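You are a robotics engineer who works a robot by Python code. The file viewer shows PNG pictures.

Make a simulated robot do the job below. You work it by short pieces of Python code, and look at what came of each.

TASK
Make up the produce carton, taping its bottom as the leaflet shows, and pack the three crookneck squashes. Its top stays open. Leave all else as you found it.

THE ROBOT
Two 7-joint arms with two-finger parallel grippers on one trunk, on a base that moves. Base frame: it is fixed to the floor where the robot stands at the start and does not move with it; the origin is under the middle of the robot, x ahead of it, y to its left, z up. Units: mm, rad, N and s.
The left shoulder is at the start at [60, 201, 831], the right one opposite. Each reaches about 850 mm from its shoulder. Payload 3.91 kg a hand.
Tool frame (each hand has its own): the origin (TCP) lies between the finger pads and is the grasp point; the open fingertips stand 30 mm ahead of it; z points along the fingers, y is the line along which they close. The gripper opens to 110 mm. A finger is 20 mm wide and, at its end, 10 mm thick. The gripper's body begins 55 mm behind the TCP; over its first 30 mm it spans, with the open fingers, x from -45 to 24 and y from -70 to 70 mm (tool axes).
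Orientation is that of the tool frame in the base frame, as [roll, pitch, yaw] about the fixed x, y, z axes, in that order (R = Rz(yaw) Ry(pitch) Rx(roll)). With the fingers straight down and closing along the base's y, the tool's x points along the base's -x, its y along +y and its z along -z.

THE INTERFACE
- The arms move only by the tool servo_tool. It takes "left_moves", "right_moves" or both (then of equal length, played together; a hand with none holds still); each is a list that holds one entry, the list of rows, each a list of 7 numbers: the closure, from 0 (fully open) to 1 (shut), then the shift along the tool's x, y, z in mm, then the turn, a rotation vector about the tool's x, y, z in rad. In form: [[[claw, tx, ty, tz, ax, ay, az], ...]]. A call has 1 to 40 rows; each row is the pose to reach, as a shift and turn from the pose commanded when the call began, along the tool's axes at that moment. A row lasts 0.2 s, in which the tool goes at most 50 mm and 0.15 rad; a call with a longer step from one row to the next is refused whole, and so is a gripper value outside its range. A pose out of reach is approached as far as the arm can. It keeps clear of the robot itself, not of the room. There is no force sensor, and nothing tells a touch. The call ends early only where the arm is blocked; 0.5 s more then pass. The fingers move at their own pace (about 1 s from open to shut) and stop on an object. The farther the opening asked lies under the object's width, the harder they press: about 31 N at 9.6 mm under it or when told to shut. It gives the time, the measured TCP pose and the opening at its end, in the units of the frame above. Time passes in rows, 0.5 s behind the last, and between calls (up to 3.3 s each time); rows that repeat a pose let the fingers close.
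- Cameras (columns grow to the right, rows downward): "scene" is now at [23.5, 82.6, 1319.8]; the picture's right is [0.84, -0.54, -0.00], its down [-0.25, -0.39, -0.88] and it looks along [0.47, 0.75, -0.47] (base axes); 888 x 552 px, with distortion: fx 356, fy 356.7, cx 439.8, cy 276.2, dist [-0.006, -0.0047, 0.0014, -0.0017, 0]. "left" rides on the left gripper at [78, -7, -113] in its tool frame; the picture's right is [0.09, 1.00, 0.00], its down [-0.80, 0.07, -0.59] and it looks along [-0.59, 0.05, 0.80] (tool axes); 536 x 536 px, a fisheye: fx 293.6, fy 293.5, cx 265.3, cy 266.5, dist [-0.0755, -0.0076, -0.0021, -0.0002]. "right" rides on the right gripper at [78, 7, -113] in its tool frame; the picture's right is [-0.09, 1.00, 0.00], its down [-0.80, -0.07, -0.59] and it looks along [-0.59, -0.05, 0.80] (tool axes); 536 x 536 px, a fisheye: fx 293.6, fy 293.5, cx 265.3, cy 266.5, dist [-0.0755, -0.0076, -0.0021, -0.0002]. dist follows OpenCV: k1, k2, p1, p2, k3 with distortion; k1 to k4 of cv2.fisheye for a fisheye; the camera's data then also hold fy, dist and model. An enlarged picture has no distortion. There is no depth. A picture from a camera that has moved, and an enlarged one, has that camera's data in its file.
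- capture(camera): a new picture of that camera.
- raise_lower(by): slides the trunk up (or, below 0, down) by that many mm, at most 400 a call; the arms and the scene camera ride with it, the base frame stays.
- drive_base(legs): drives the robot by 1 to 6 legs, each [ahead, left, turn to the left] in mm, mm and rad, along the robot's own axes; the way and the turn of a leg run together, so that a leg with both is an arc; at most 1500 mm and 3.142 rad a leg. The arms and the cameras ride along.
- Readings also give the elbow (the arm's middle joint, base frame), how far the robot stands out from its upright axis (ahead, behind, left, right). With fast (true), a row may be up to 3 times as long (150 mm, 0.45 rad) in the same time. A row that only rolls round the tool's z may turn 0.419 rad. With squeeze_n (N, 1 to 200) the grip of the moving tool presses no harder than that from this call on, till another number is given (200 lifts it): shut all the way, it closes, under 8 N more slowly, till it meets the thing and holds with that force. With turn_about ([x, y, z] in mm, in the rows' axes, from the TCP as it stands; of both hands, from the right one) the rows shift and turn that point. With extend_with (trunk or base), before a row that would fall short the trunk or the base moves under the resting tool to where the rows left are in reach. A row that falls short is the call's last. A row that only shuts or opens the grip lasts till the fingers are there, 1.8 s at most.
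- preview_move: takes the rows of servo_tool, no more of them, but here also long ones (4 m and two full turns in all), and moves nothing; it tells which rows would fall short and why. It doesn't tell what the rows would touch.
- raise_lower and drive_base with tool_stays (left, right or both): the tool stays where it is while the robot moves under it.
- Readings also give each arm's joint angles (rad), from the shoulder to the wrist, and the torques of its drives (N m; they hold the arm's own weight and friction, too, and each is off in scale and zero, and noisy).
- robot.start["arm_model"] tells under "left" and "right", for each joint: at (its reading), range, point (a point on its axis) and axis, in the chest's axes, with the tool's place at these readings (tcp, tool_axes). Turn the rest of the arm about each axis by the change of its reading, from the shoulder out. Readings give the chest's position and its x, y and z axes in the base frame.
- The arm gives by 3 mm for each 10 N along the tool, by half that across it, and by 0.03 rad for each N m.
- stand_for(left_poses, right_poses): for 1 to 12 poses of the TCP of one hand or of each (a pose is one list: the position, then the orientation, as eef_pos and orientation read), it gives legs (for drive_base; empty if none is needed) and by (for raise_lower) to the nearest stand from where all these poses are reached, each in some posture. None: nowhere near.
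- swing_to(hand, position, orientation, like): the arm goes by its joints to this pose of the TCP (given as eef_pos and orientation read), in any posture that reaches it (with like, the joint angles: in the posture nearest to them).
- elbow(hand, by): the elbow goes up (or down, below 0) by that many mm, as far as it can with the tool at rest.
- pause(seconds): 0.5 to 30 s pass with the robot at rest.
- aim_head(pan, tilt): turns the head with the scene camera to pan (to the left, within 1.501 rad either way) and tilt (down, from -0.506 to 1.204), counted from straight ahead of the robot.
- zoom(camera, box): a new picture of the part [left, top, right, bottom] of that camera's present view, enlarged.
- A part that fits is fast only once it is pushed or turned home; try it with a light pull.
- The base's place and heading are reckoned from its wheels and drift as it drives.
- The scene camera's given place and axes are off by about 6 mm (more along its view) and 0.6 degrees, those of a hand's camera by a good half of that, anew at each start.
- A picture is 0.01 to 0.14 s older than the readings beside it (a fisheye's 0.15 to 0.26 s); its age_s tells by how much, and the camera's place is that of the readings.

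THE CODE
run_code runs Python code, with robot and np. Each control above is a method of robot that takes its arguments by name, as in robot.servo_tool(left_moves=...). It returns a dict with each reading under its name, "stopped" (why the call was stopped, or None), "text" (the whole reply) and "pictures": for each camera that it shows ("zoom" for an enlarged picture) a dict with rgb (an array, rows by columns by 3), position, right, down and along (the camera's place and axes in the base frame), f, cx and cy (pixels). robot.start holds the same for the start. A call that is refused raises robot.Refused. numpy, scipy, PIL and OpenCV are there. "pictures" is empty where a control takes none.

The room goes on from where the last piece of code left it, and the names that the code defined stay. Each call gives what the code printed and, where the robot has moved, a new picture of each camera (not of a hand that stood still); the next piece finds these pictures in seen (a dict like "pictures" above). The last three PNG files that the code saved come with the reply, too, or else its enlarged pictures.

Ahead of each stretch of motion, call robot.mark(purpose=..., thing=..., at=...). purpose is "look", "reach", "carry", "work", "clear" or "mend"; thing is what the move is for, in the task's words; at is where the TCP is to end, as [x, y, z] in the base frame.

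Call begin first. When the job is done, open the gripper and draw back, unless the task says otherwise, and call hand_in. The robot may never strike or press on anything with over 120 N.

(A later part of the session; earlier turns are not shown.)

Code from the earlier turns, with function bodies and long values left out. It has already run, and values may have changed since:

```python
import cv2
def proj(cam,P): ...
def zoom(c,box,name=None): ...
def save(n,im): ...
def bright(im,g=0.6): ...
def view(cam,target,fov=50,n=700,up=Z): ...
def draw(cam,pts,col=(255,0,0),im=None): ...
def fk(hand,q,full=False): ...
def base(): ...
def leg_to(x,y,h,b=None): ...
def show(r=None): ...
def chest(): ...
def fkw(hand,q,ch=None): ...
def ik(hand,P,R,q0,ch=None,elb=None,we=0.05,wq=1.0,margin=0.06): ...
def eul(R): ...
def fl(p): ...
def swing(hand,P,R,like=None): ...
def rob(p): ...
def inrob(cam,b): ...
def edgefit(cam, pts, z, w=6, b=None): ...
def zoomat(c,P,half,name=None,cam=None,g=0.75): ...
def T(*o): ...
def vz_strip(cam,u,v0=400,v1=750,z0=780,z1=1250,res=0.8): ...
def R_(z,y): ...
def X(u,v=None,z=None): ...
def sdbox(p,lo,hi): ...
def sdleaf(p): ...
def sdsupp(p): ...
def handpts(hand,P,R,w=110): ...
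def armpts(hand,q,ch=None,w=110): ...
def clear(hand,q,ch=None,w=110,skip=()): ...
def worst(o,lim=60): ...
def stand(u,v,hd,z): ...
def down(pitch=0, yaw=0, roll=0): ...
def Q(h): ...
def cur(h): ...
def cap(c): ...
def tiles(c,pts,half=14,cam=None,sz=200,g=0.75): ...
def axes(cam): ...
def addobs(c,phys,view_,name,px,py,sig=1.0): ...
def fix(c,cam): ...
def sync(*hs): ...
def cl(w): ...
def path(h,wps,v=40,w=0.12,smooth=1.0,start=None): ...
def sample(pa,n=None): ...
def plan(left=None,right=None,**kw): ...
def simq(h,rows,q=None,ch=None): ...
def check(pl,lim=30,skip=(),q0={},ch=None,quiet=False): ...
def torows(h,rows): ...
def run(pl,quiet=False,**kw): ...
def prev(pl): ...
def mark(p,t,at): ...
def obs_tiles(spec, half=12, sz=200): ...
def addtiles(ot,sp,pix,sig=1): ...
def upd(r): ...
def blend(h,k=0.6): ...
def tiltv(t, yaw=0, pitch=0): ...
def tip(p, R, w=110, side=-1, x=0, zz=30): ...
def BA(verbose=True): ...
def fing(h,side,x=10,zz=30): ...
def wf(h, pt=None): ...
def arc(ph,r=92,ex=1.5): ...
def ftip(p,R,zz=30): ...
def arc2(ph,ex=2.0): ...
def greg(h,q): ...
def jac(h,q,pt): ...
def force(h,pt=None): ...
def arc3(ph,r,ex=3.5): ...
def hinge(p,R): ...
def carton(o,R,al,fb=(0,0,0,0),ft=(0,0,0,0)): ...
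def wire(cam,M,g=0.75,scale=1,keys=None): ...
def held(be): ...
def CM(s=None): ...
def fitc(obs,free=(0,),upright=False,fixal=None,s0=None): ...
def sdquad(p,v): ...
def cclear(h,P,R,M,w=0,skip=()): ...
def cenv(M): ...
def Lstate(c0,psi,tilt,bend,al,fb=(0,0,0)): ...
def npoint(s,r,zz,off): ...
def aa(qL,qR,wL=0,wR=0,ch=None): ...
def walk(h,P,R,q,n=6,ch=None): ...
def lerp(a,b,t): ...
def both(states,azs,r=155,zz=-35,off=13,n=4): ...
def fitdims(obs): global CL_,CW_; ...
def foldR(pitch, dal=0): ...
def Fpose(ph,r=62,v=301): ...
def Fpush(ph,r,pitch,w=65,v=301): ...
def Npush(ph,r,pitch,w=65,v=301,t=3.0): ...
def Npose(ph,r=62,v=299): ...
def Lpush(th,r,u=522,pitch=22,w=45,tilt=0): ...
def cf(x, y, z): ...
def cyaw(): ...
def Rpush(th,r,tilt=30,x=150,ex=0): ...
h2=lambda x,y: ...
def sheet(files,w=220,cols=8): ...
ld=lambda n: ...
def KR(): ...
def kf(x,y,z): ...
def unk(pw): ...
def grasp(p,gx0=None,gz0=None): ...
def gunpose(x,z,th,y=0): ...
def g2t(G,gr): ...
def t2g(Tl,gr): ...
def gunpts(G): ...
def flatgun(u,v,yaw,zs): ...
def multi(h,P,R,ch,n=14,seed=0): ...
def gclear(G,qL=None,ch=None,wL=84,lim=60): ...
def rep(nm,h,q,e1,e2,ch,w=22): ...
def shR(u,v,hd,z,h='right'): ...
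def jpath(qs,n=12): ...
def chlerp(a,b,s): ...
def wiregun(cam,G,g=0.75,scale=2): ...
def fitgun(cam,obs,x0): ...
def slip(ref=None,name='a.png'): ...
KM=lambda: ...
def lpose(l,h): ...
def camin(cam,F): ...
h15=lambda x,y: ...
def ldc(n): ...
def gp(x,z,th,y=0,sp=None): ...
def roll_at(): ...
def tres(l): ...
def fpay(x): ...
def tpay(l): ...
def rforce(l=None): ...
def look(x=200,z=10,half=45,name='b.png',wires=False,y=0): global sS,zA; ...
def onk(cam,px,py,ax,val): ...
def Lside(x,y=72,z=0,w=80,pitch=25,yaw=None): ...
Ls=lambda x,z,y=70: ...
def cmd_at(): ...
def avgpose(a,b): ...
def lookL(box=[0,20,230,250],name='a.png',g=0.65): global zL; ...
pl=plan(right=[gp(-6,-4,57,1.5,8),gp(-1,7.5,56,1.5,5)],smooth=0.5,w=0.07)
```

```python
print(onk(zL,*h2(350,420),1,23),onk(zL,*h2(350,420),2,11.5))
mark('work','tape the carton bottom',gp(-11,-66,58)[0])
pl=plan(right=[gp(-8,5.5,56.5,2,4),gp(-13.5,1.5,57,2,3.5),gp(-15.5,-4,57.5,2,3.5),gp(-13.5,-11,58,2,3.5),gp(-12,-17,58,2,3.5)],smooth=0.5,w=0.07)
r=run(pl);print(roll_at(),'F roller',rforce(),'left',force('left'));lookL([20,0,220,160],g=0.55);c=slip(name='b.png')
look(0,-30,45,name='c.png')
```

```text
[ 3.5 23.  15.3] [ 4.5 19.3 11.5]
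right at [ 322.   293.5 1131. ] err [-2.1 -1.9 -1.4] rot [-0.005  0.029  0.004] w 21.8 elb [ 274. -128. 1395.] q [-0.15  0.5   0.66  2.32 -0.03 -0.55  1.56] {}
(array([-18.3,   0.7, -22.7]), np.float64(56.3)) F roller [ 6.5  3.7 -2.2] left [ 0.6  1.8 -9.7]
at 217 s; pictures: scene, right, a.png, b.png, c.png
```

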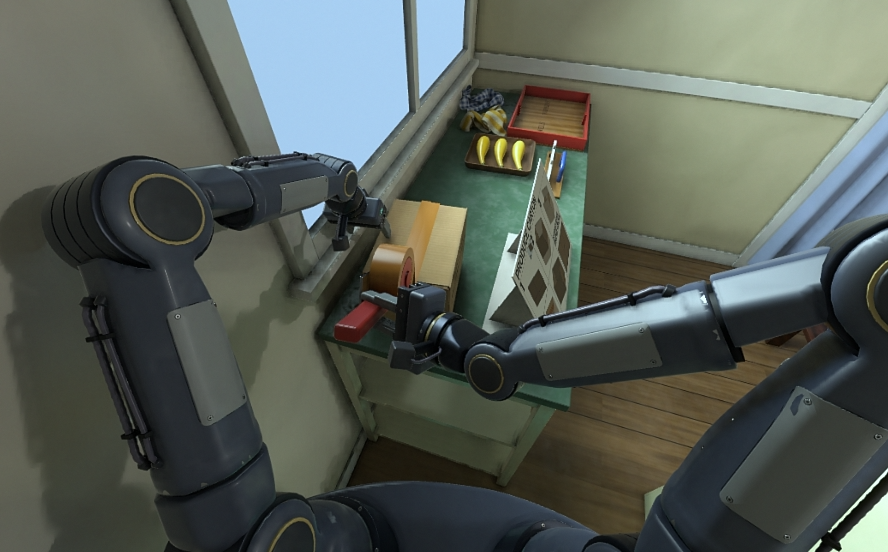

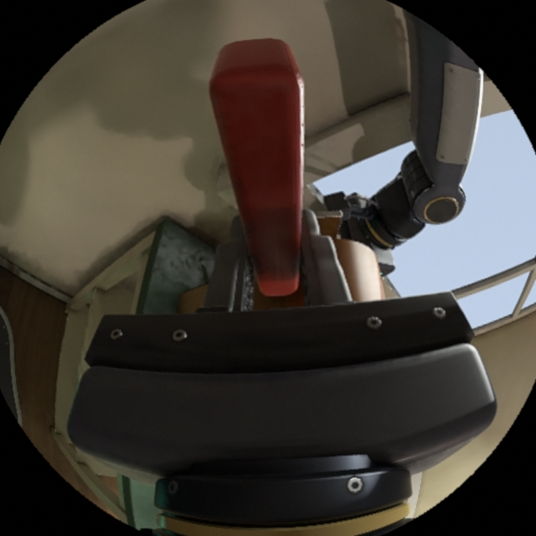

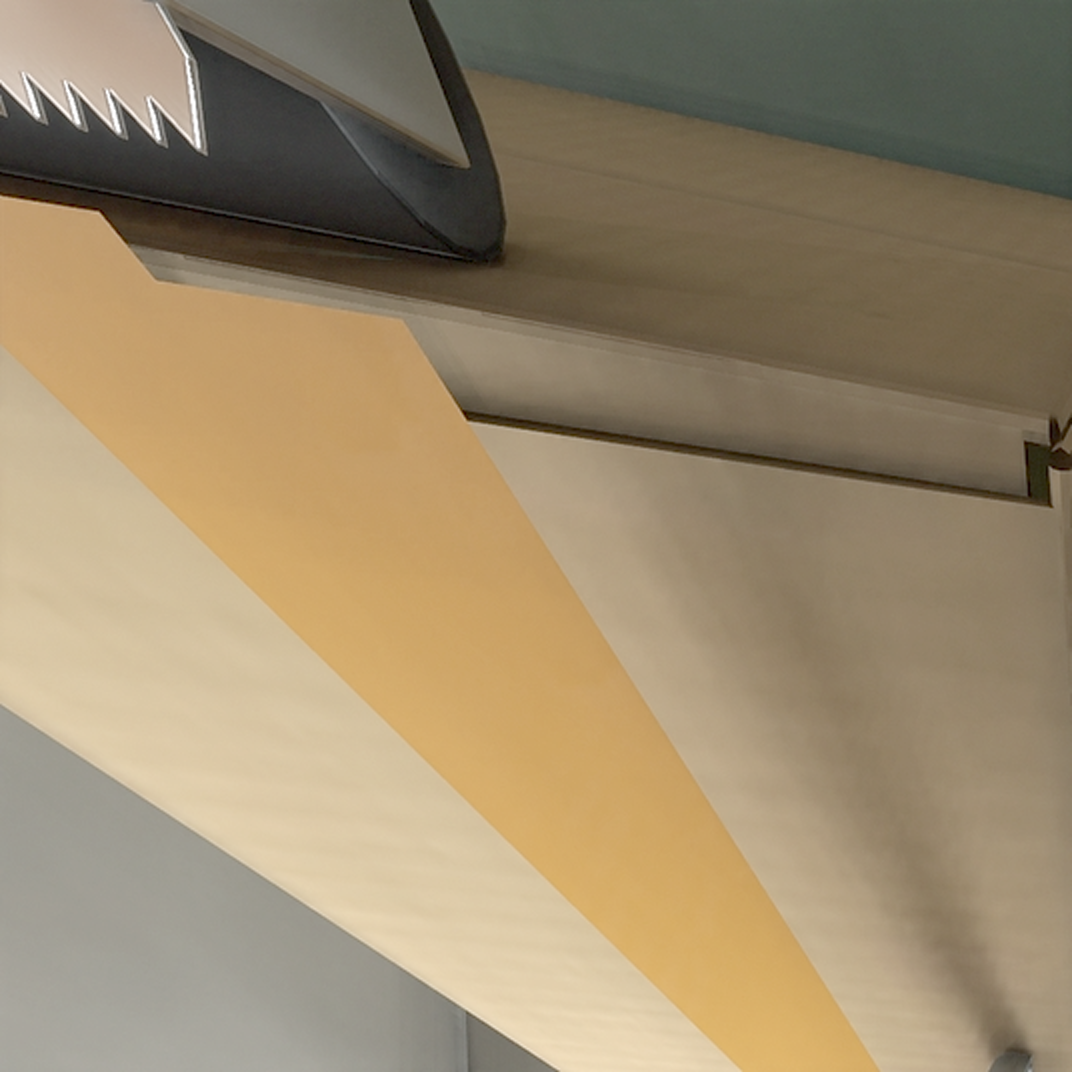

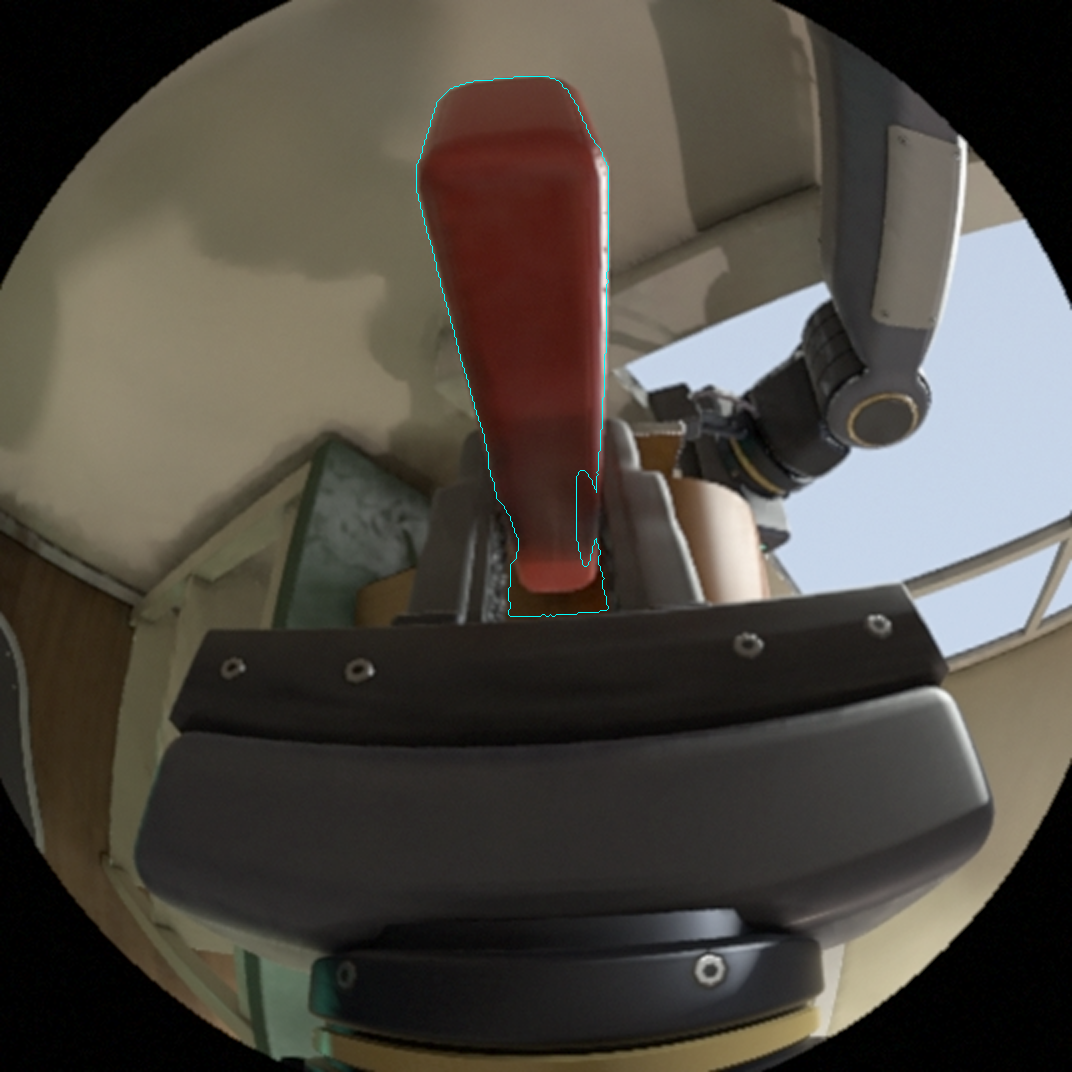

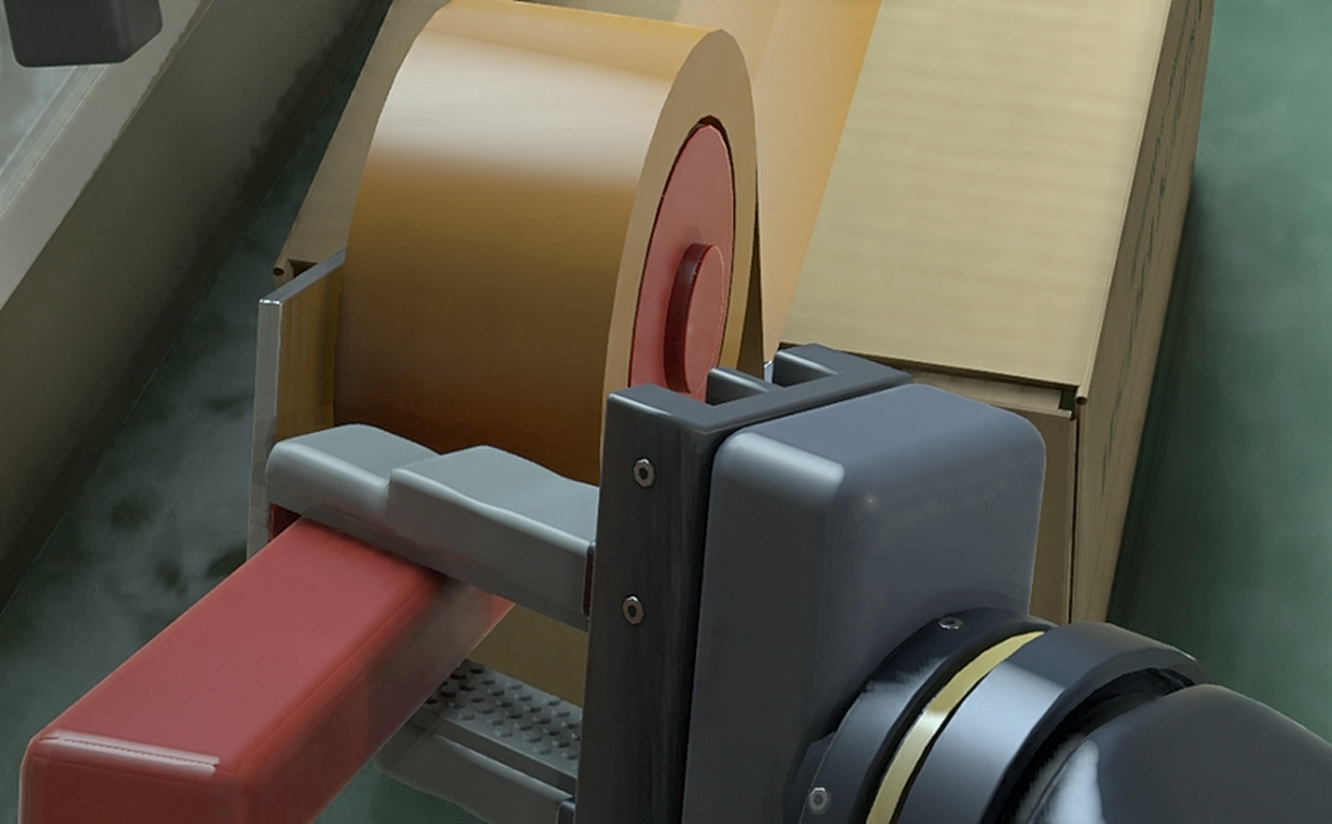

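```python
cL=fix('left',cap('left'));print(proj(cL,X(kf(-2,10,-5))))
z=fix('left',zoom('left',[30,10,130,110]));save('a.png',cv2.resize(bright(z['rgb'],0.4),None,fx=2,fy=2,interpolation=cv2.INTER_CUBIC))
M={'w':np.array([X(kf(-2,y,zz)) for y,zz in[(-24,-3),(24,-3),(24,-13),(-24,-13)]])}
save('b.png',wire(z,M,0.4,2))
```

```text
[[57.231 49.532]]
at 217 s; pictures: a.png, b.png
```

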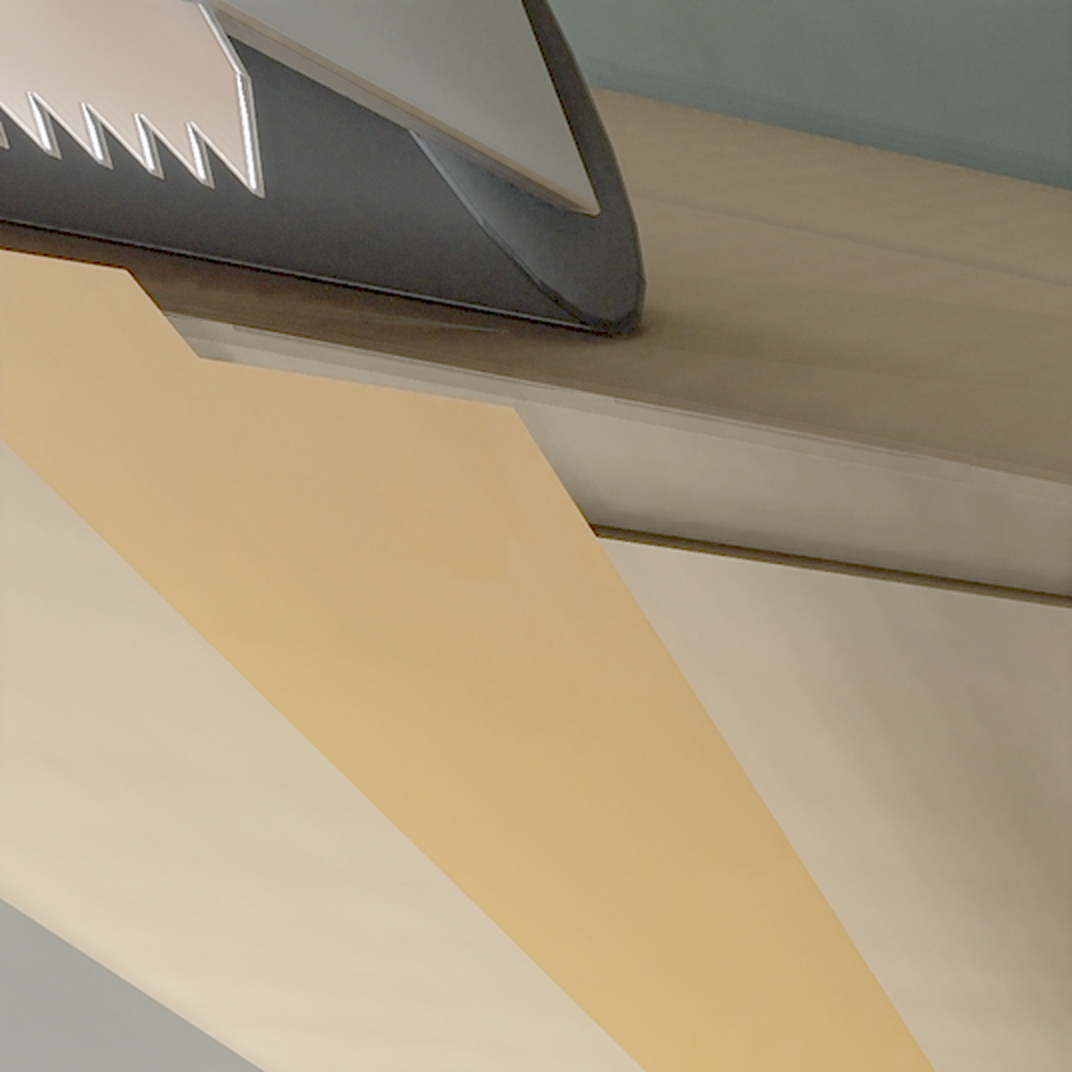

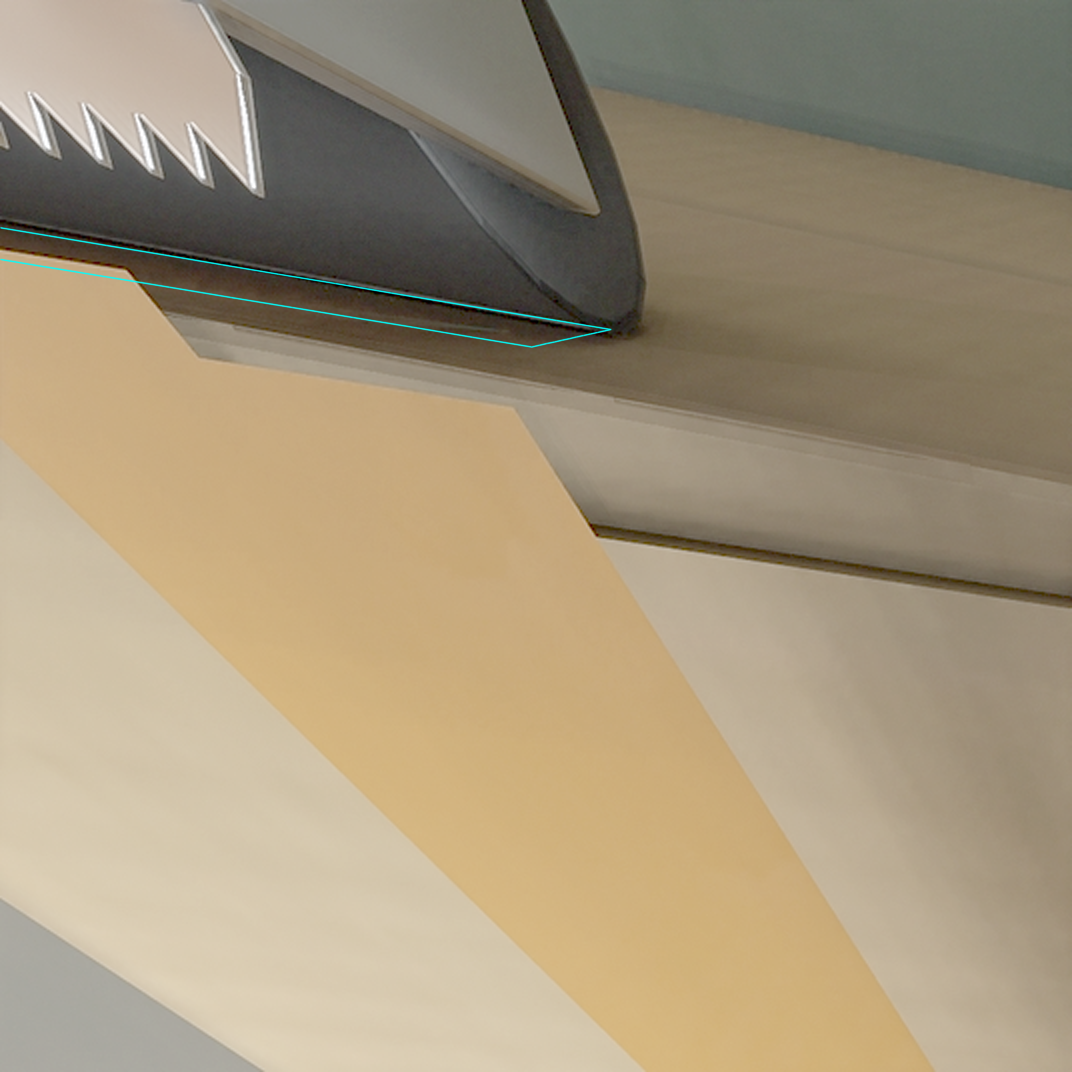

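```python
pl=plan(right=[gp(-12,-4,58,1.5,4)],smooth=0.4)
r=run(pl);print(roll_at(),'F roller',rforce(),'left',force('left'))
z=fix('left',zoom('left',[30,10,130,110]));save('a.png',cv2.resize(bright(z['rgb'],0.4),None,fx=2,fy=2,interpolation=cv2.INTER_CUBIC))
```

```text
right at [ 323.1  293.6 1143.8] err [-1.1 -1.3 -1.6] rot [-0.004  0.033  0.005] w 21.8 elb [ 267. -136. 1398.] q [-0.15  0.46  0.67  2.31 -0.02 -0.51  1.57] {}
(array([-17.8,   1.1, -10.5]), np.float64(56.1)) F roller [4.3 2.2 0.4] left [  0.7   1.9 -10.1]
at 219 s; pictures: scene, right, a.png
```

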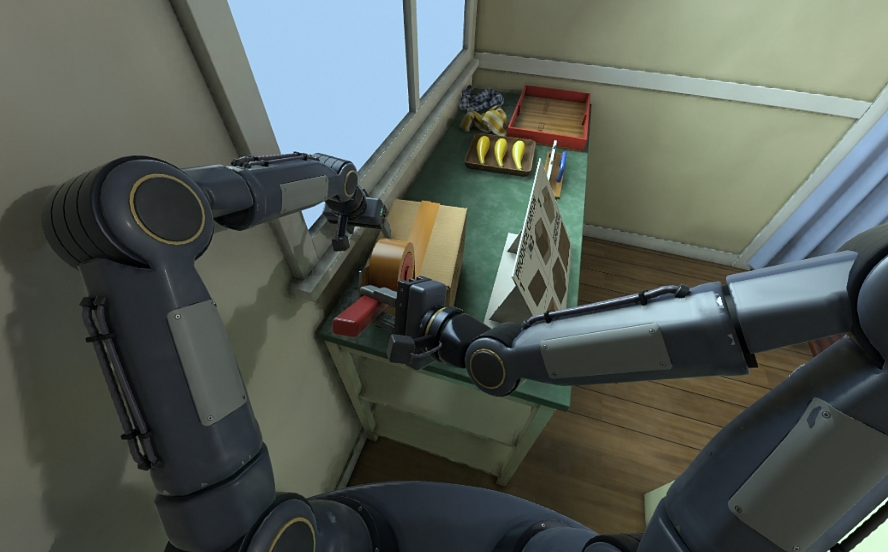

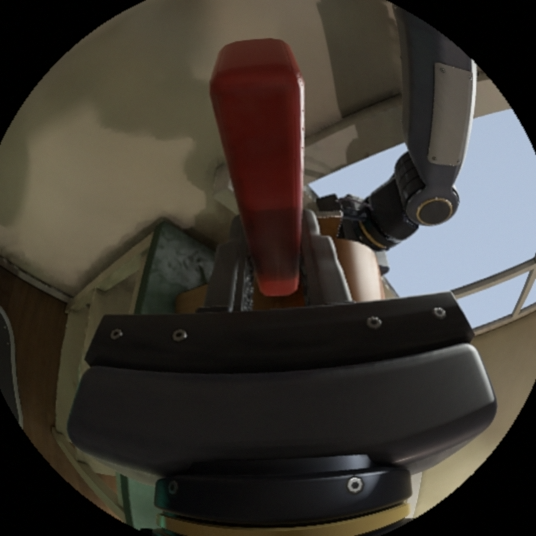

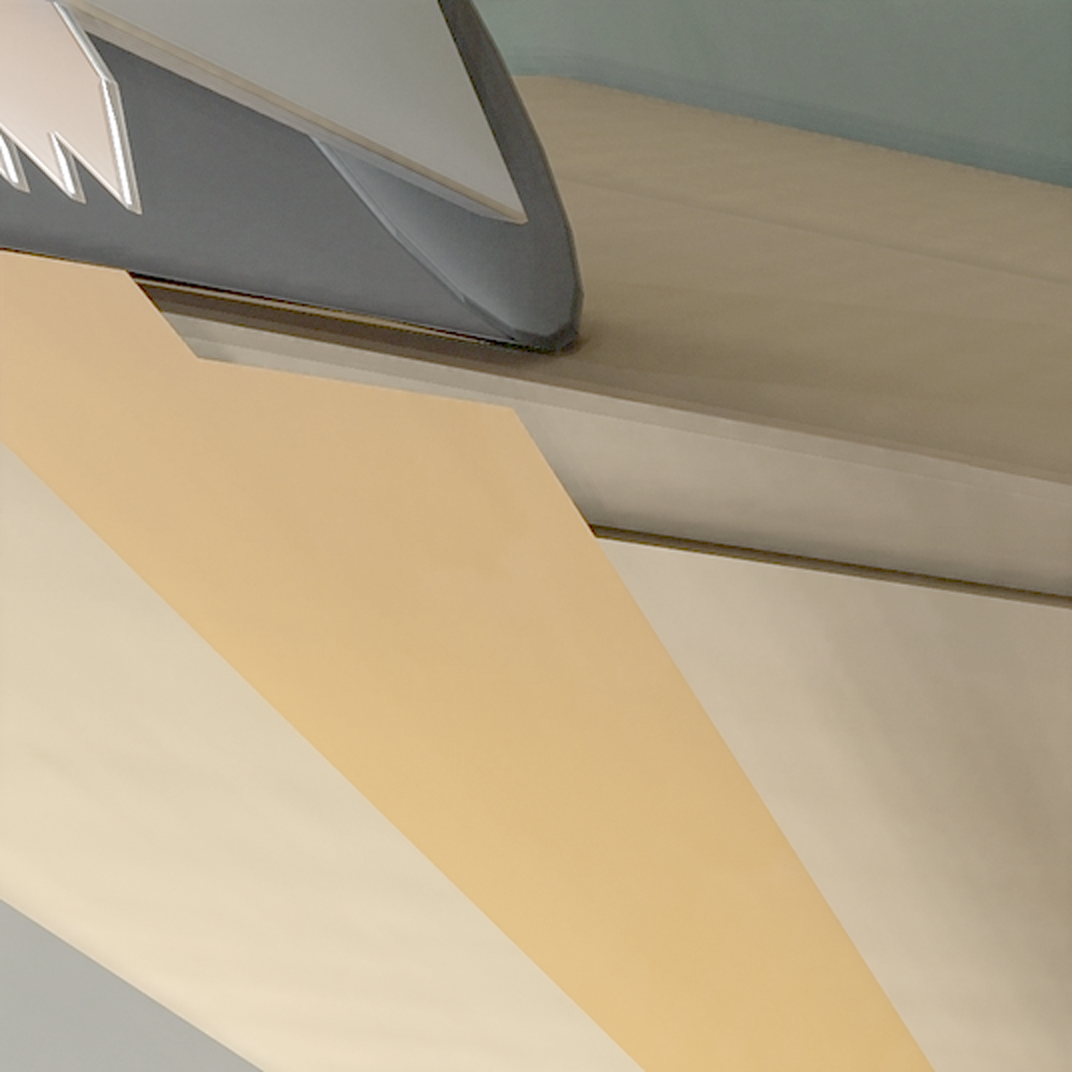

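```python
pl=plan(right=[gp(-10.5,-7,58,1.5,3),gp(-10,-40,58,1.5,7)],smooth=0.4)
r=run(pl);print(roll_at(),'F roller',rforce(),'left',force('left'))
z=fix('left',zoom('left',[30,10,130,110]));save('a.png',cv2.resize(bright(z['rgb'],0.5),None,fx=2,fy=2,interpolation=cv2.INTER_CUBIC));c=slip(name=None)
look(0,-30,45,name='c.png')
```

```text
right at [ 324.4  293.2 1107.6] err [-1.7 -1.9 -1.8] rot [-0.004  0.033  0.006] w 21.8 elb [ 296. -116. 1383.] q [-0.14  0.59  0.63  2.34 -0.07 -0.64  1.52] {}
(array([-16.5,   0.7, -46.7]), np.float64(56.1)) F roller [ 5.4  1.9 -0.3] left [-0.8  2.  -9.4]
at 220 s; pictures: scene, right, a.png, c.png
```

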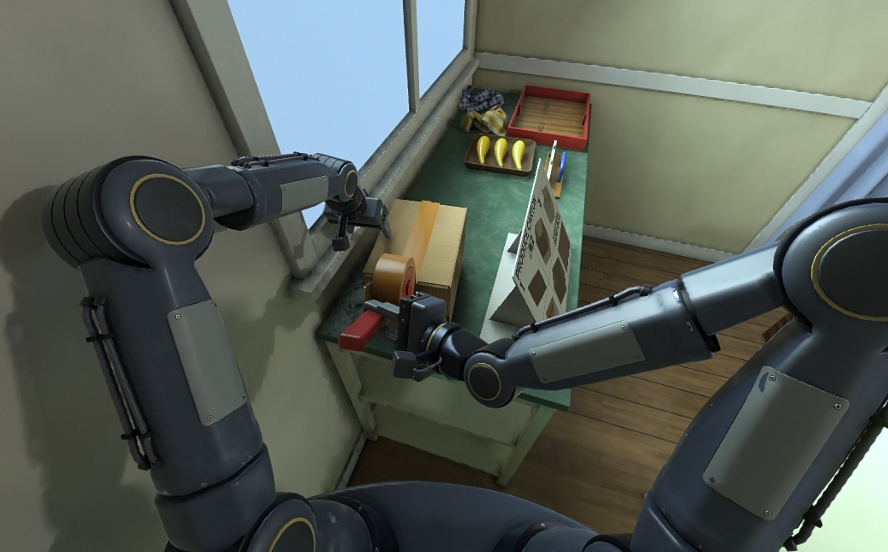

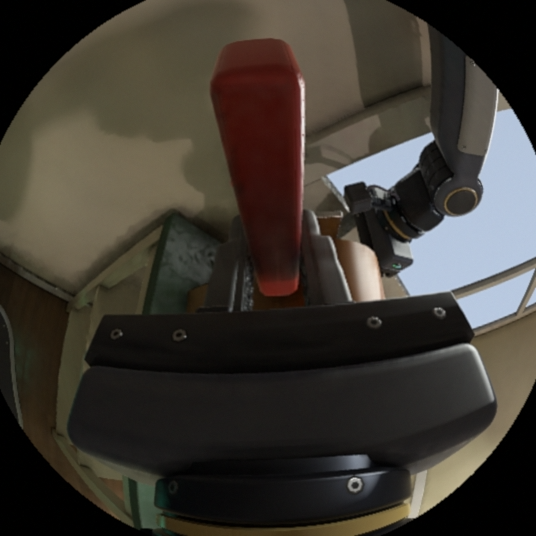

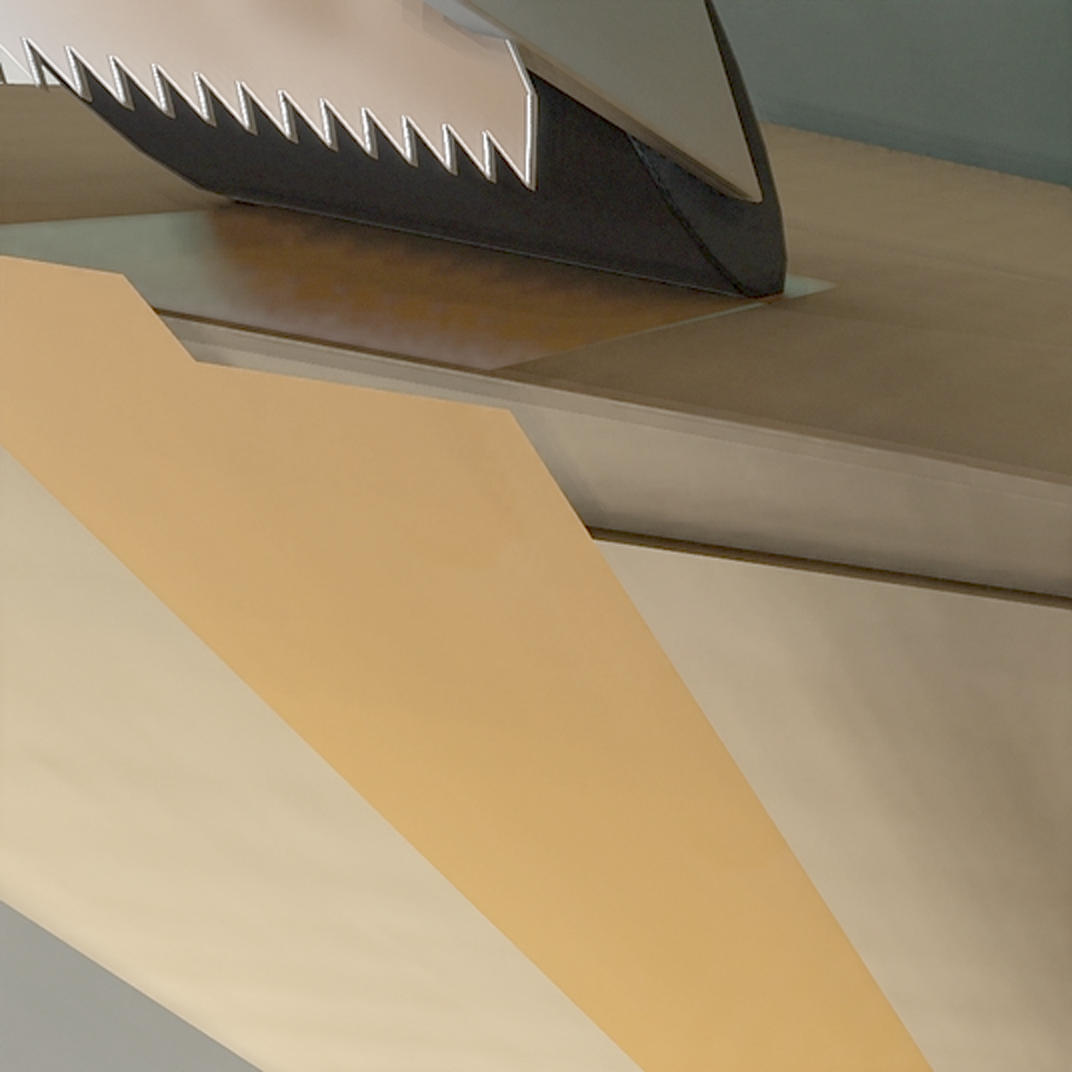

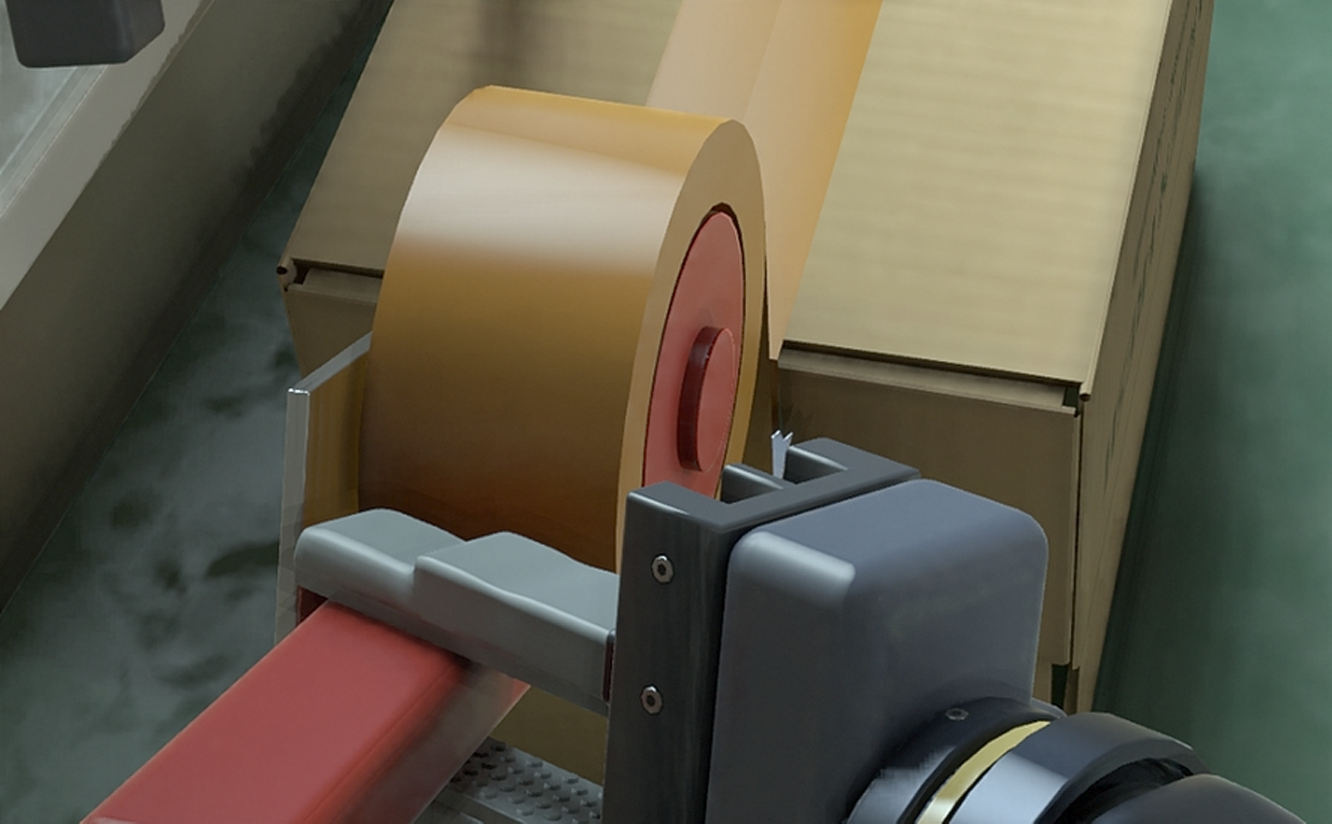

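```python
print(onk(z,*h2(833,286),0,-1),onk(z,*h2(495,368),0,-1))
pl=plan(right=[gp(-10,-49,57,1.5,5),gp(-10,-50,34,1.5)],smooth=0.5,w=0.06);check(pl,30)
r=run(pl);print(roll_at(),'F roller',rforce(),'left',force('left'))
z=fix('left',zoom('left',[30,0,150,120]));save('a.png',cv2.resize(bright(z['rgb'],0.5),None,fx=2,fy=2,interpolation=cv2.INTER_CUBIC));c=slip(name=None)
look(0,-30,45,name='c.png')
```

```text
[ -1.   23.2 -55.8] [-1.  23.5 -0.3]
right 10 rows; ikerr 0.0 0.0 q [ 0.12  0.6   0.86  2.01 -0.06 -0.03  1.76] elb [ 313. -161. 1361.] {}
arm-arm (90, 'cam', 'fing', 9)
right at [ 389.3  301.4 1147. ] err [-3.4 -1.7 -0.9] rot [-0.006  0.035  0.006] w 21.9 elb [ 311. -167. 1359.] q [ 0.15  0.6   0.88  2.01 -0.08  0.    1.79] {}
(array([-20.2,   0.4, -53.7]), np.float64(32.0)) F roller [ 6.3  1.1 -2.6] left [-2.   1.9 -9.1]
at 223 s; pictures: scene, right, a.png, c.png
```

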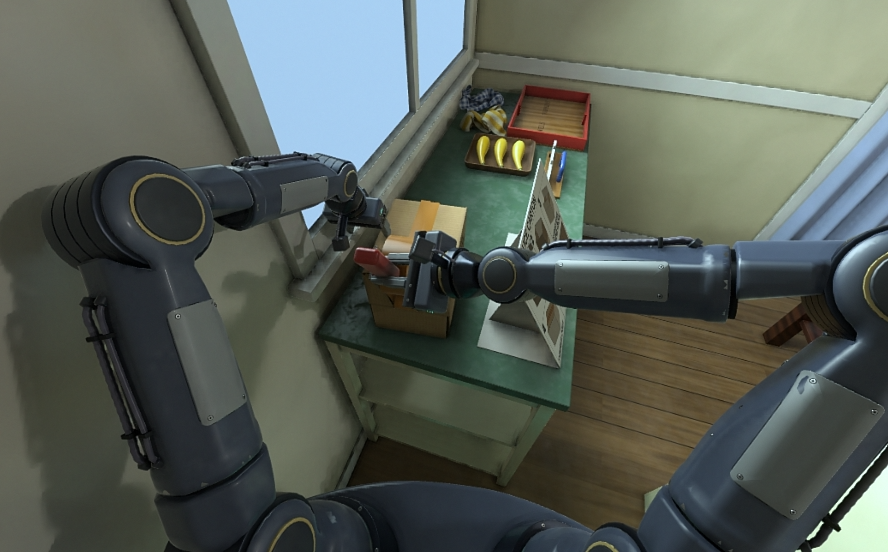

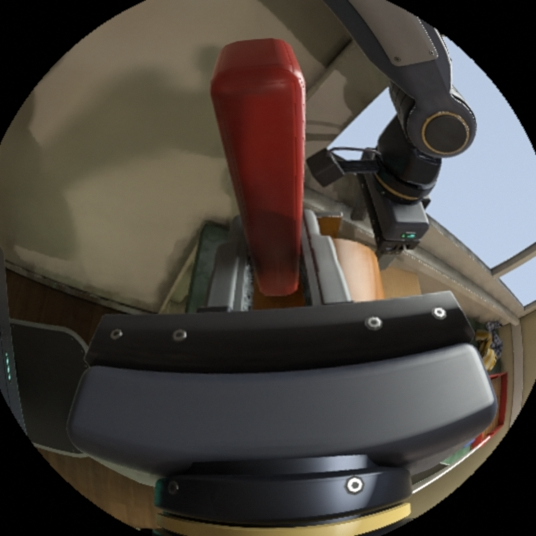

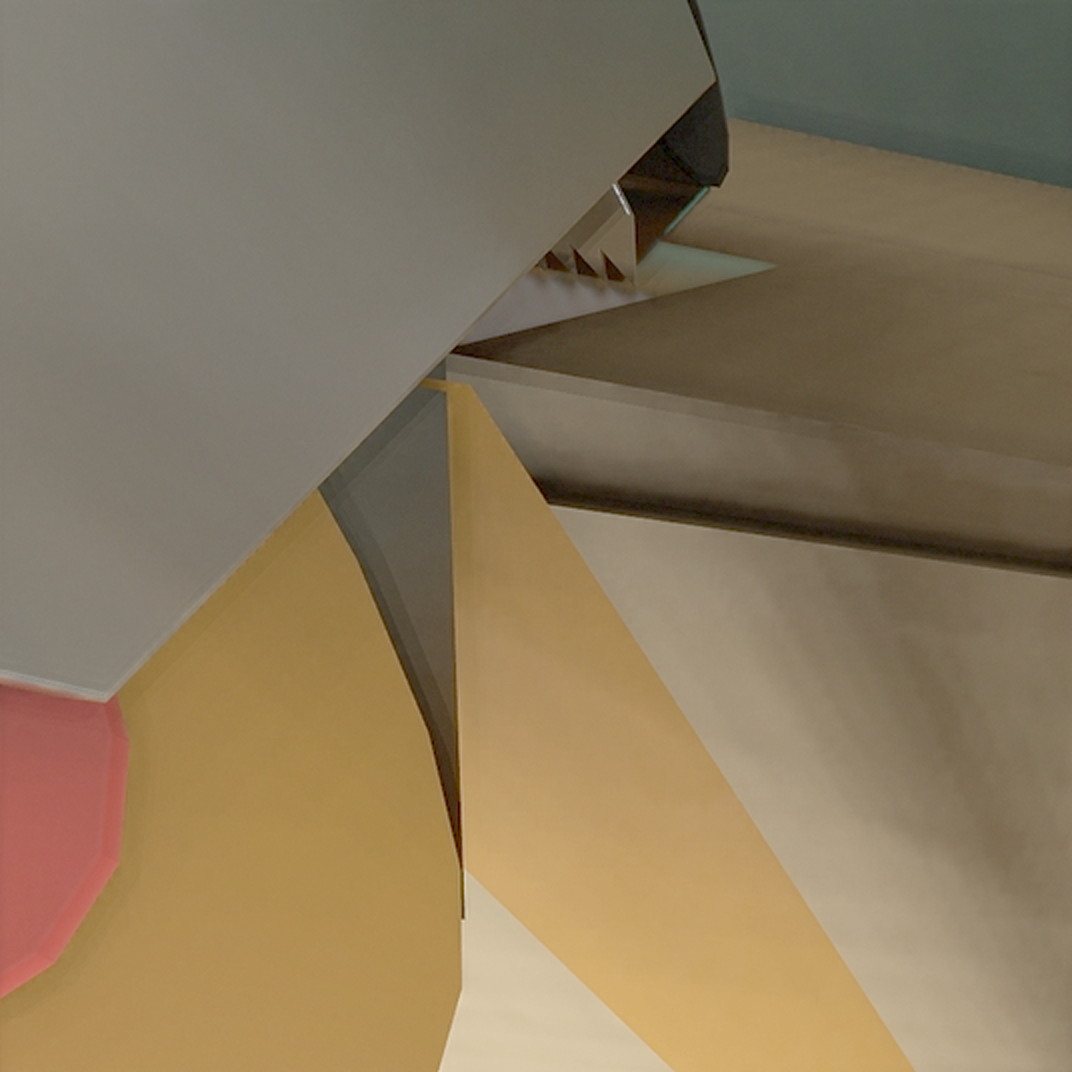

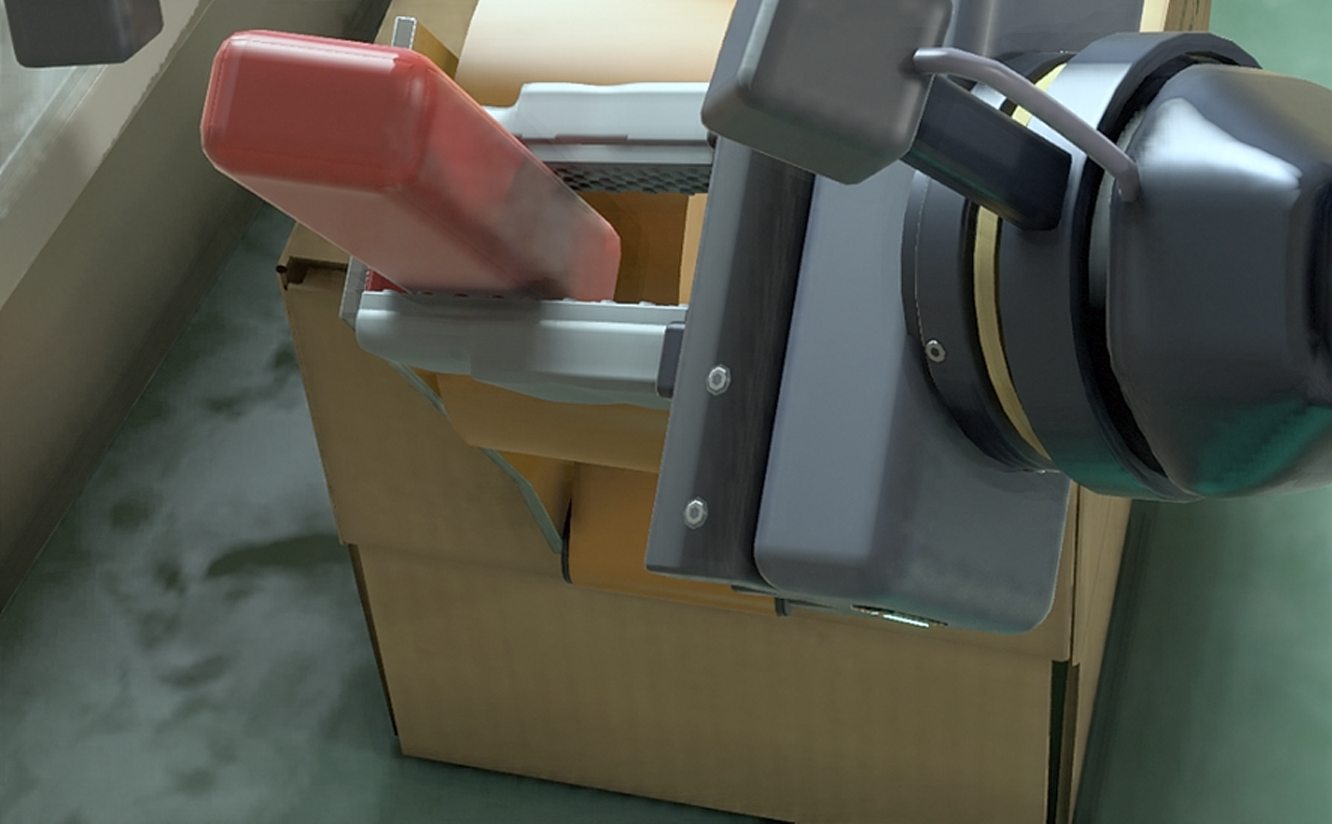

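```python
mark('clear','tape dispenser',gp(-55,-35,30)[0])
pl=plan(right=[gp(-25,-50,32,1.5,6),gp(-55,-35,26,0,12)],smooth=0.6,w=0.06);check(pl,30)
r=run(pl);blend('right');print(roll_at(),'F roller',rforce(),'left',force('left'))
z=fix('left',zoom('left',[20,0,200,140]));save('a.png',cv2.resize(bright(z['rgb'],0.5),None,fx=2,fy=2,interpolation=cv2.INTER_CUBIC));c=slip(name=None)
look(0,-30,55,name='c.png')
```

```text
right 5 rows; ikerr 0.0 0.0 q [0.13 0.53 0.91 1.99 0.01 0.11 1.87] elb [ 293. -169. 1374.] {}
arm-arm (92, 'cam', 'fing', 0)
right at [ 374.6  297.8 1170.6] err [ 0.5 -1.6 -1.7] rot [-0.003  0.005 -0.001] w 21.9 elb [ 292. -172. 1372.] q [0.15 0.52 0.92 2.   0.02 0.11 1.87] {}
(array([-55.8,  -2.2, -37.1]), np.float64(25.7)) F roller [ 0.7 -0.5  0.9] left [-1.4  1.6 -8.9]
at 224 s; pictures: scene, right, a.png, c.png
```

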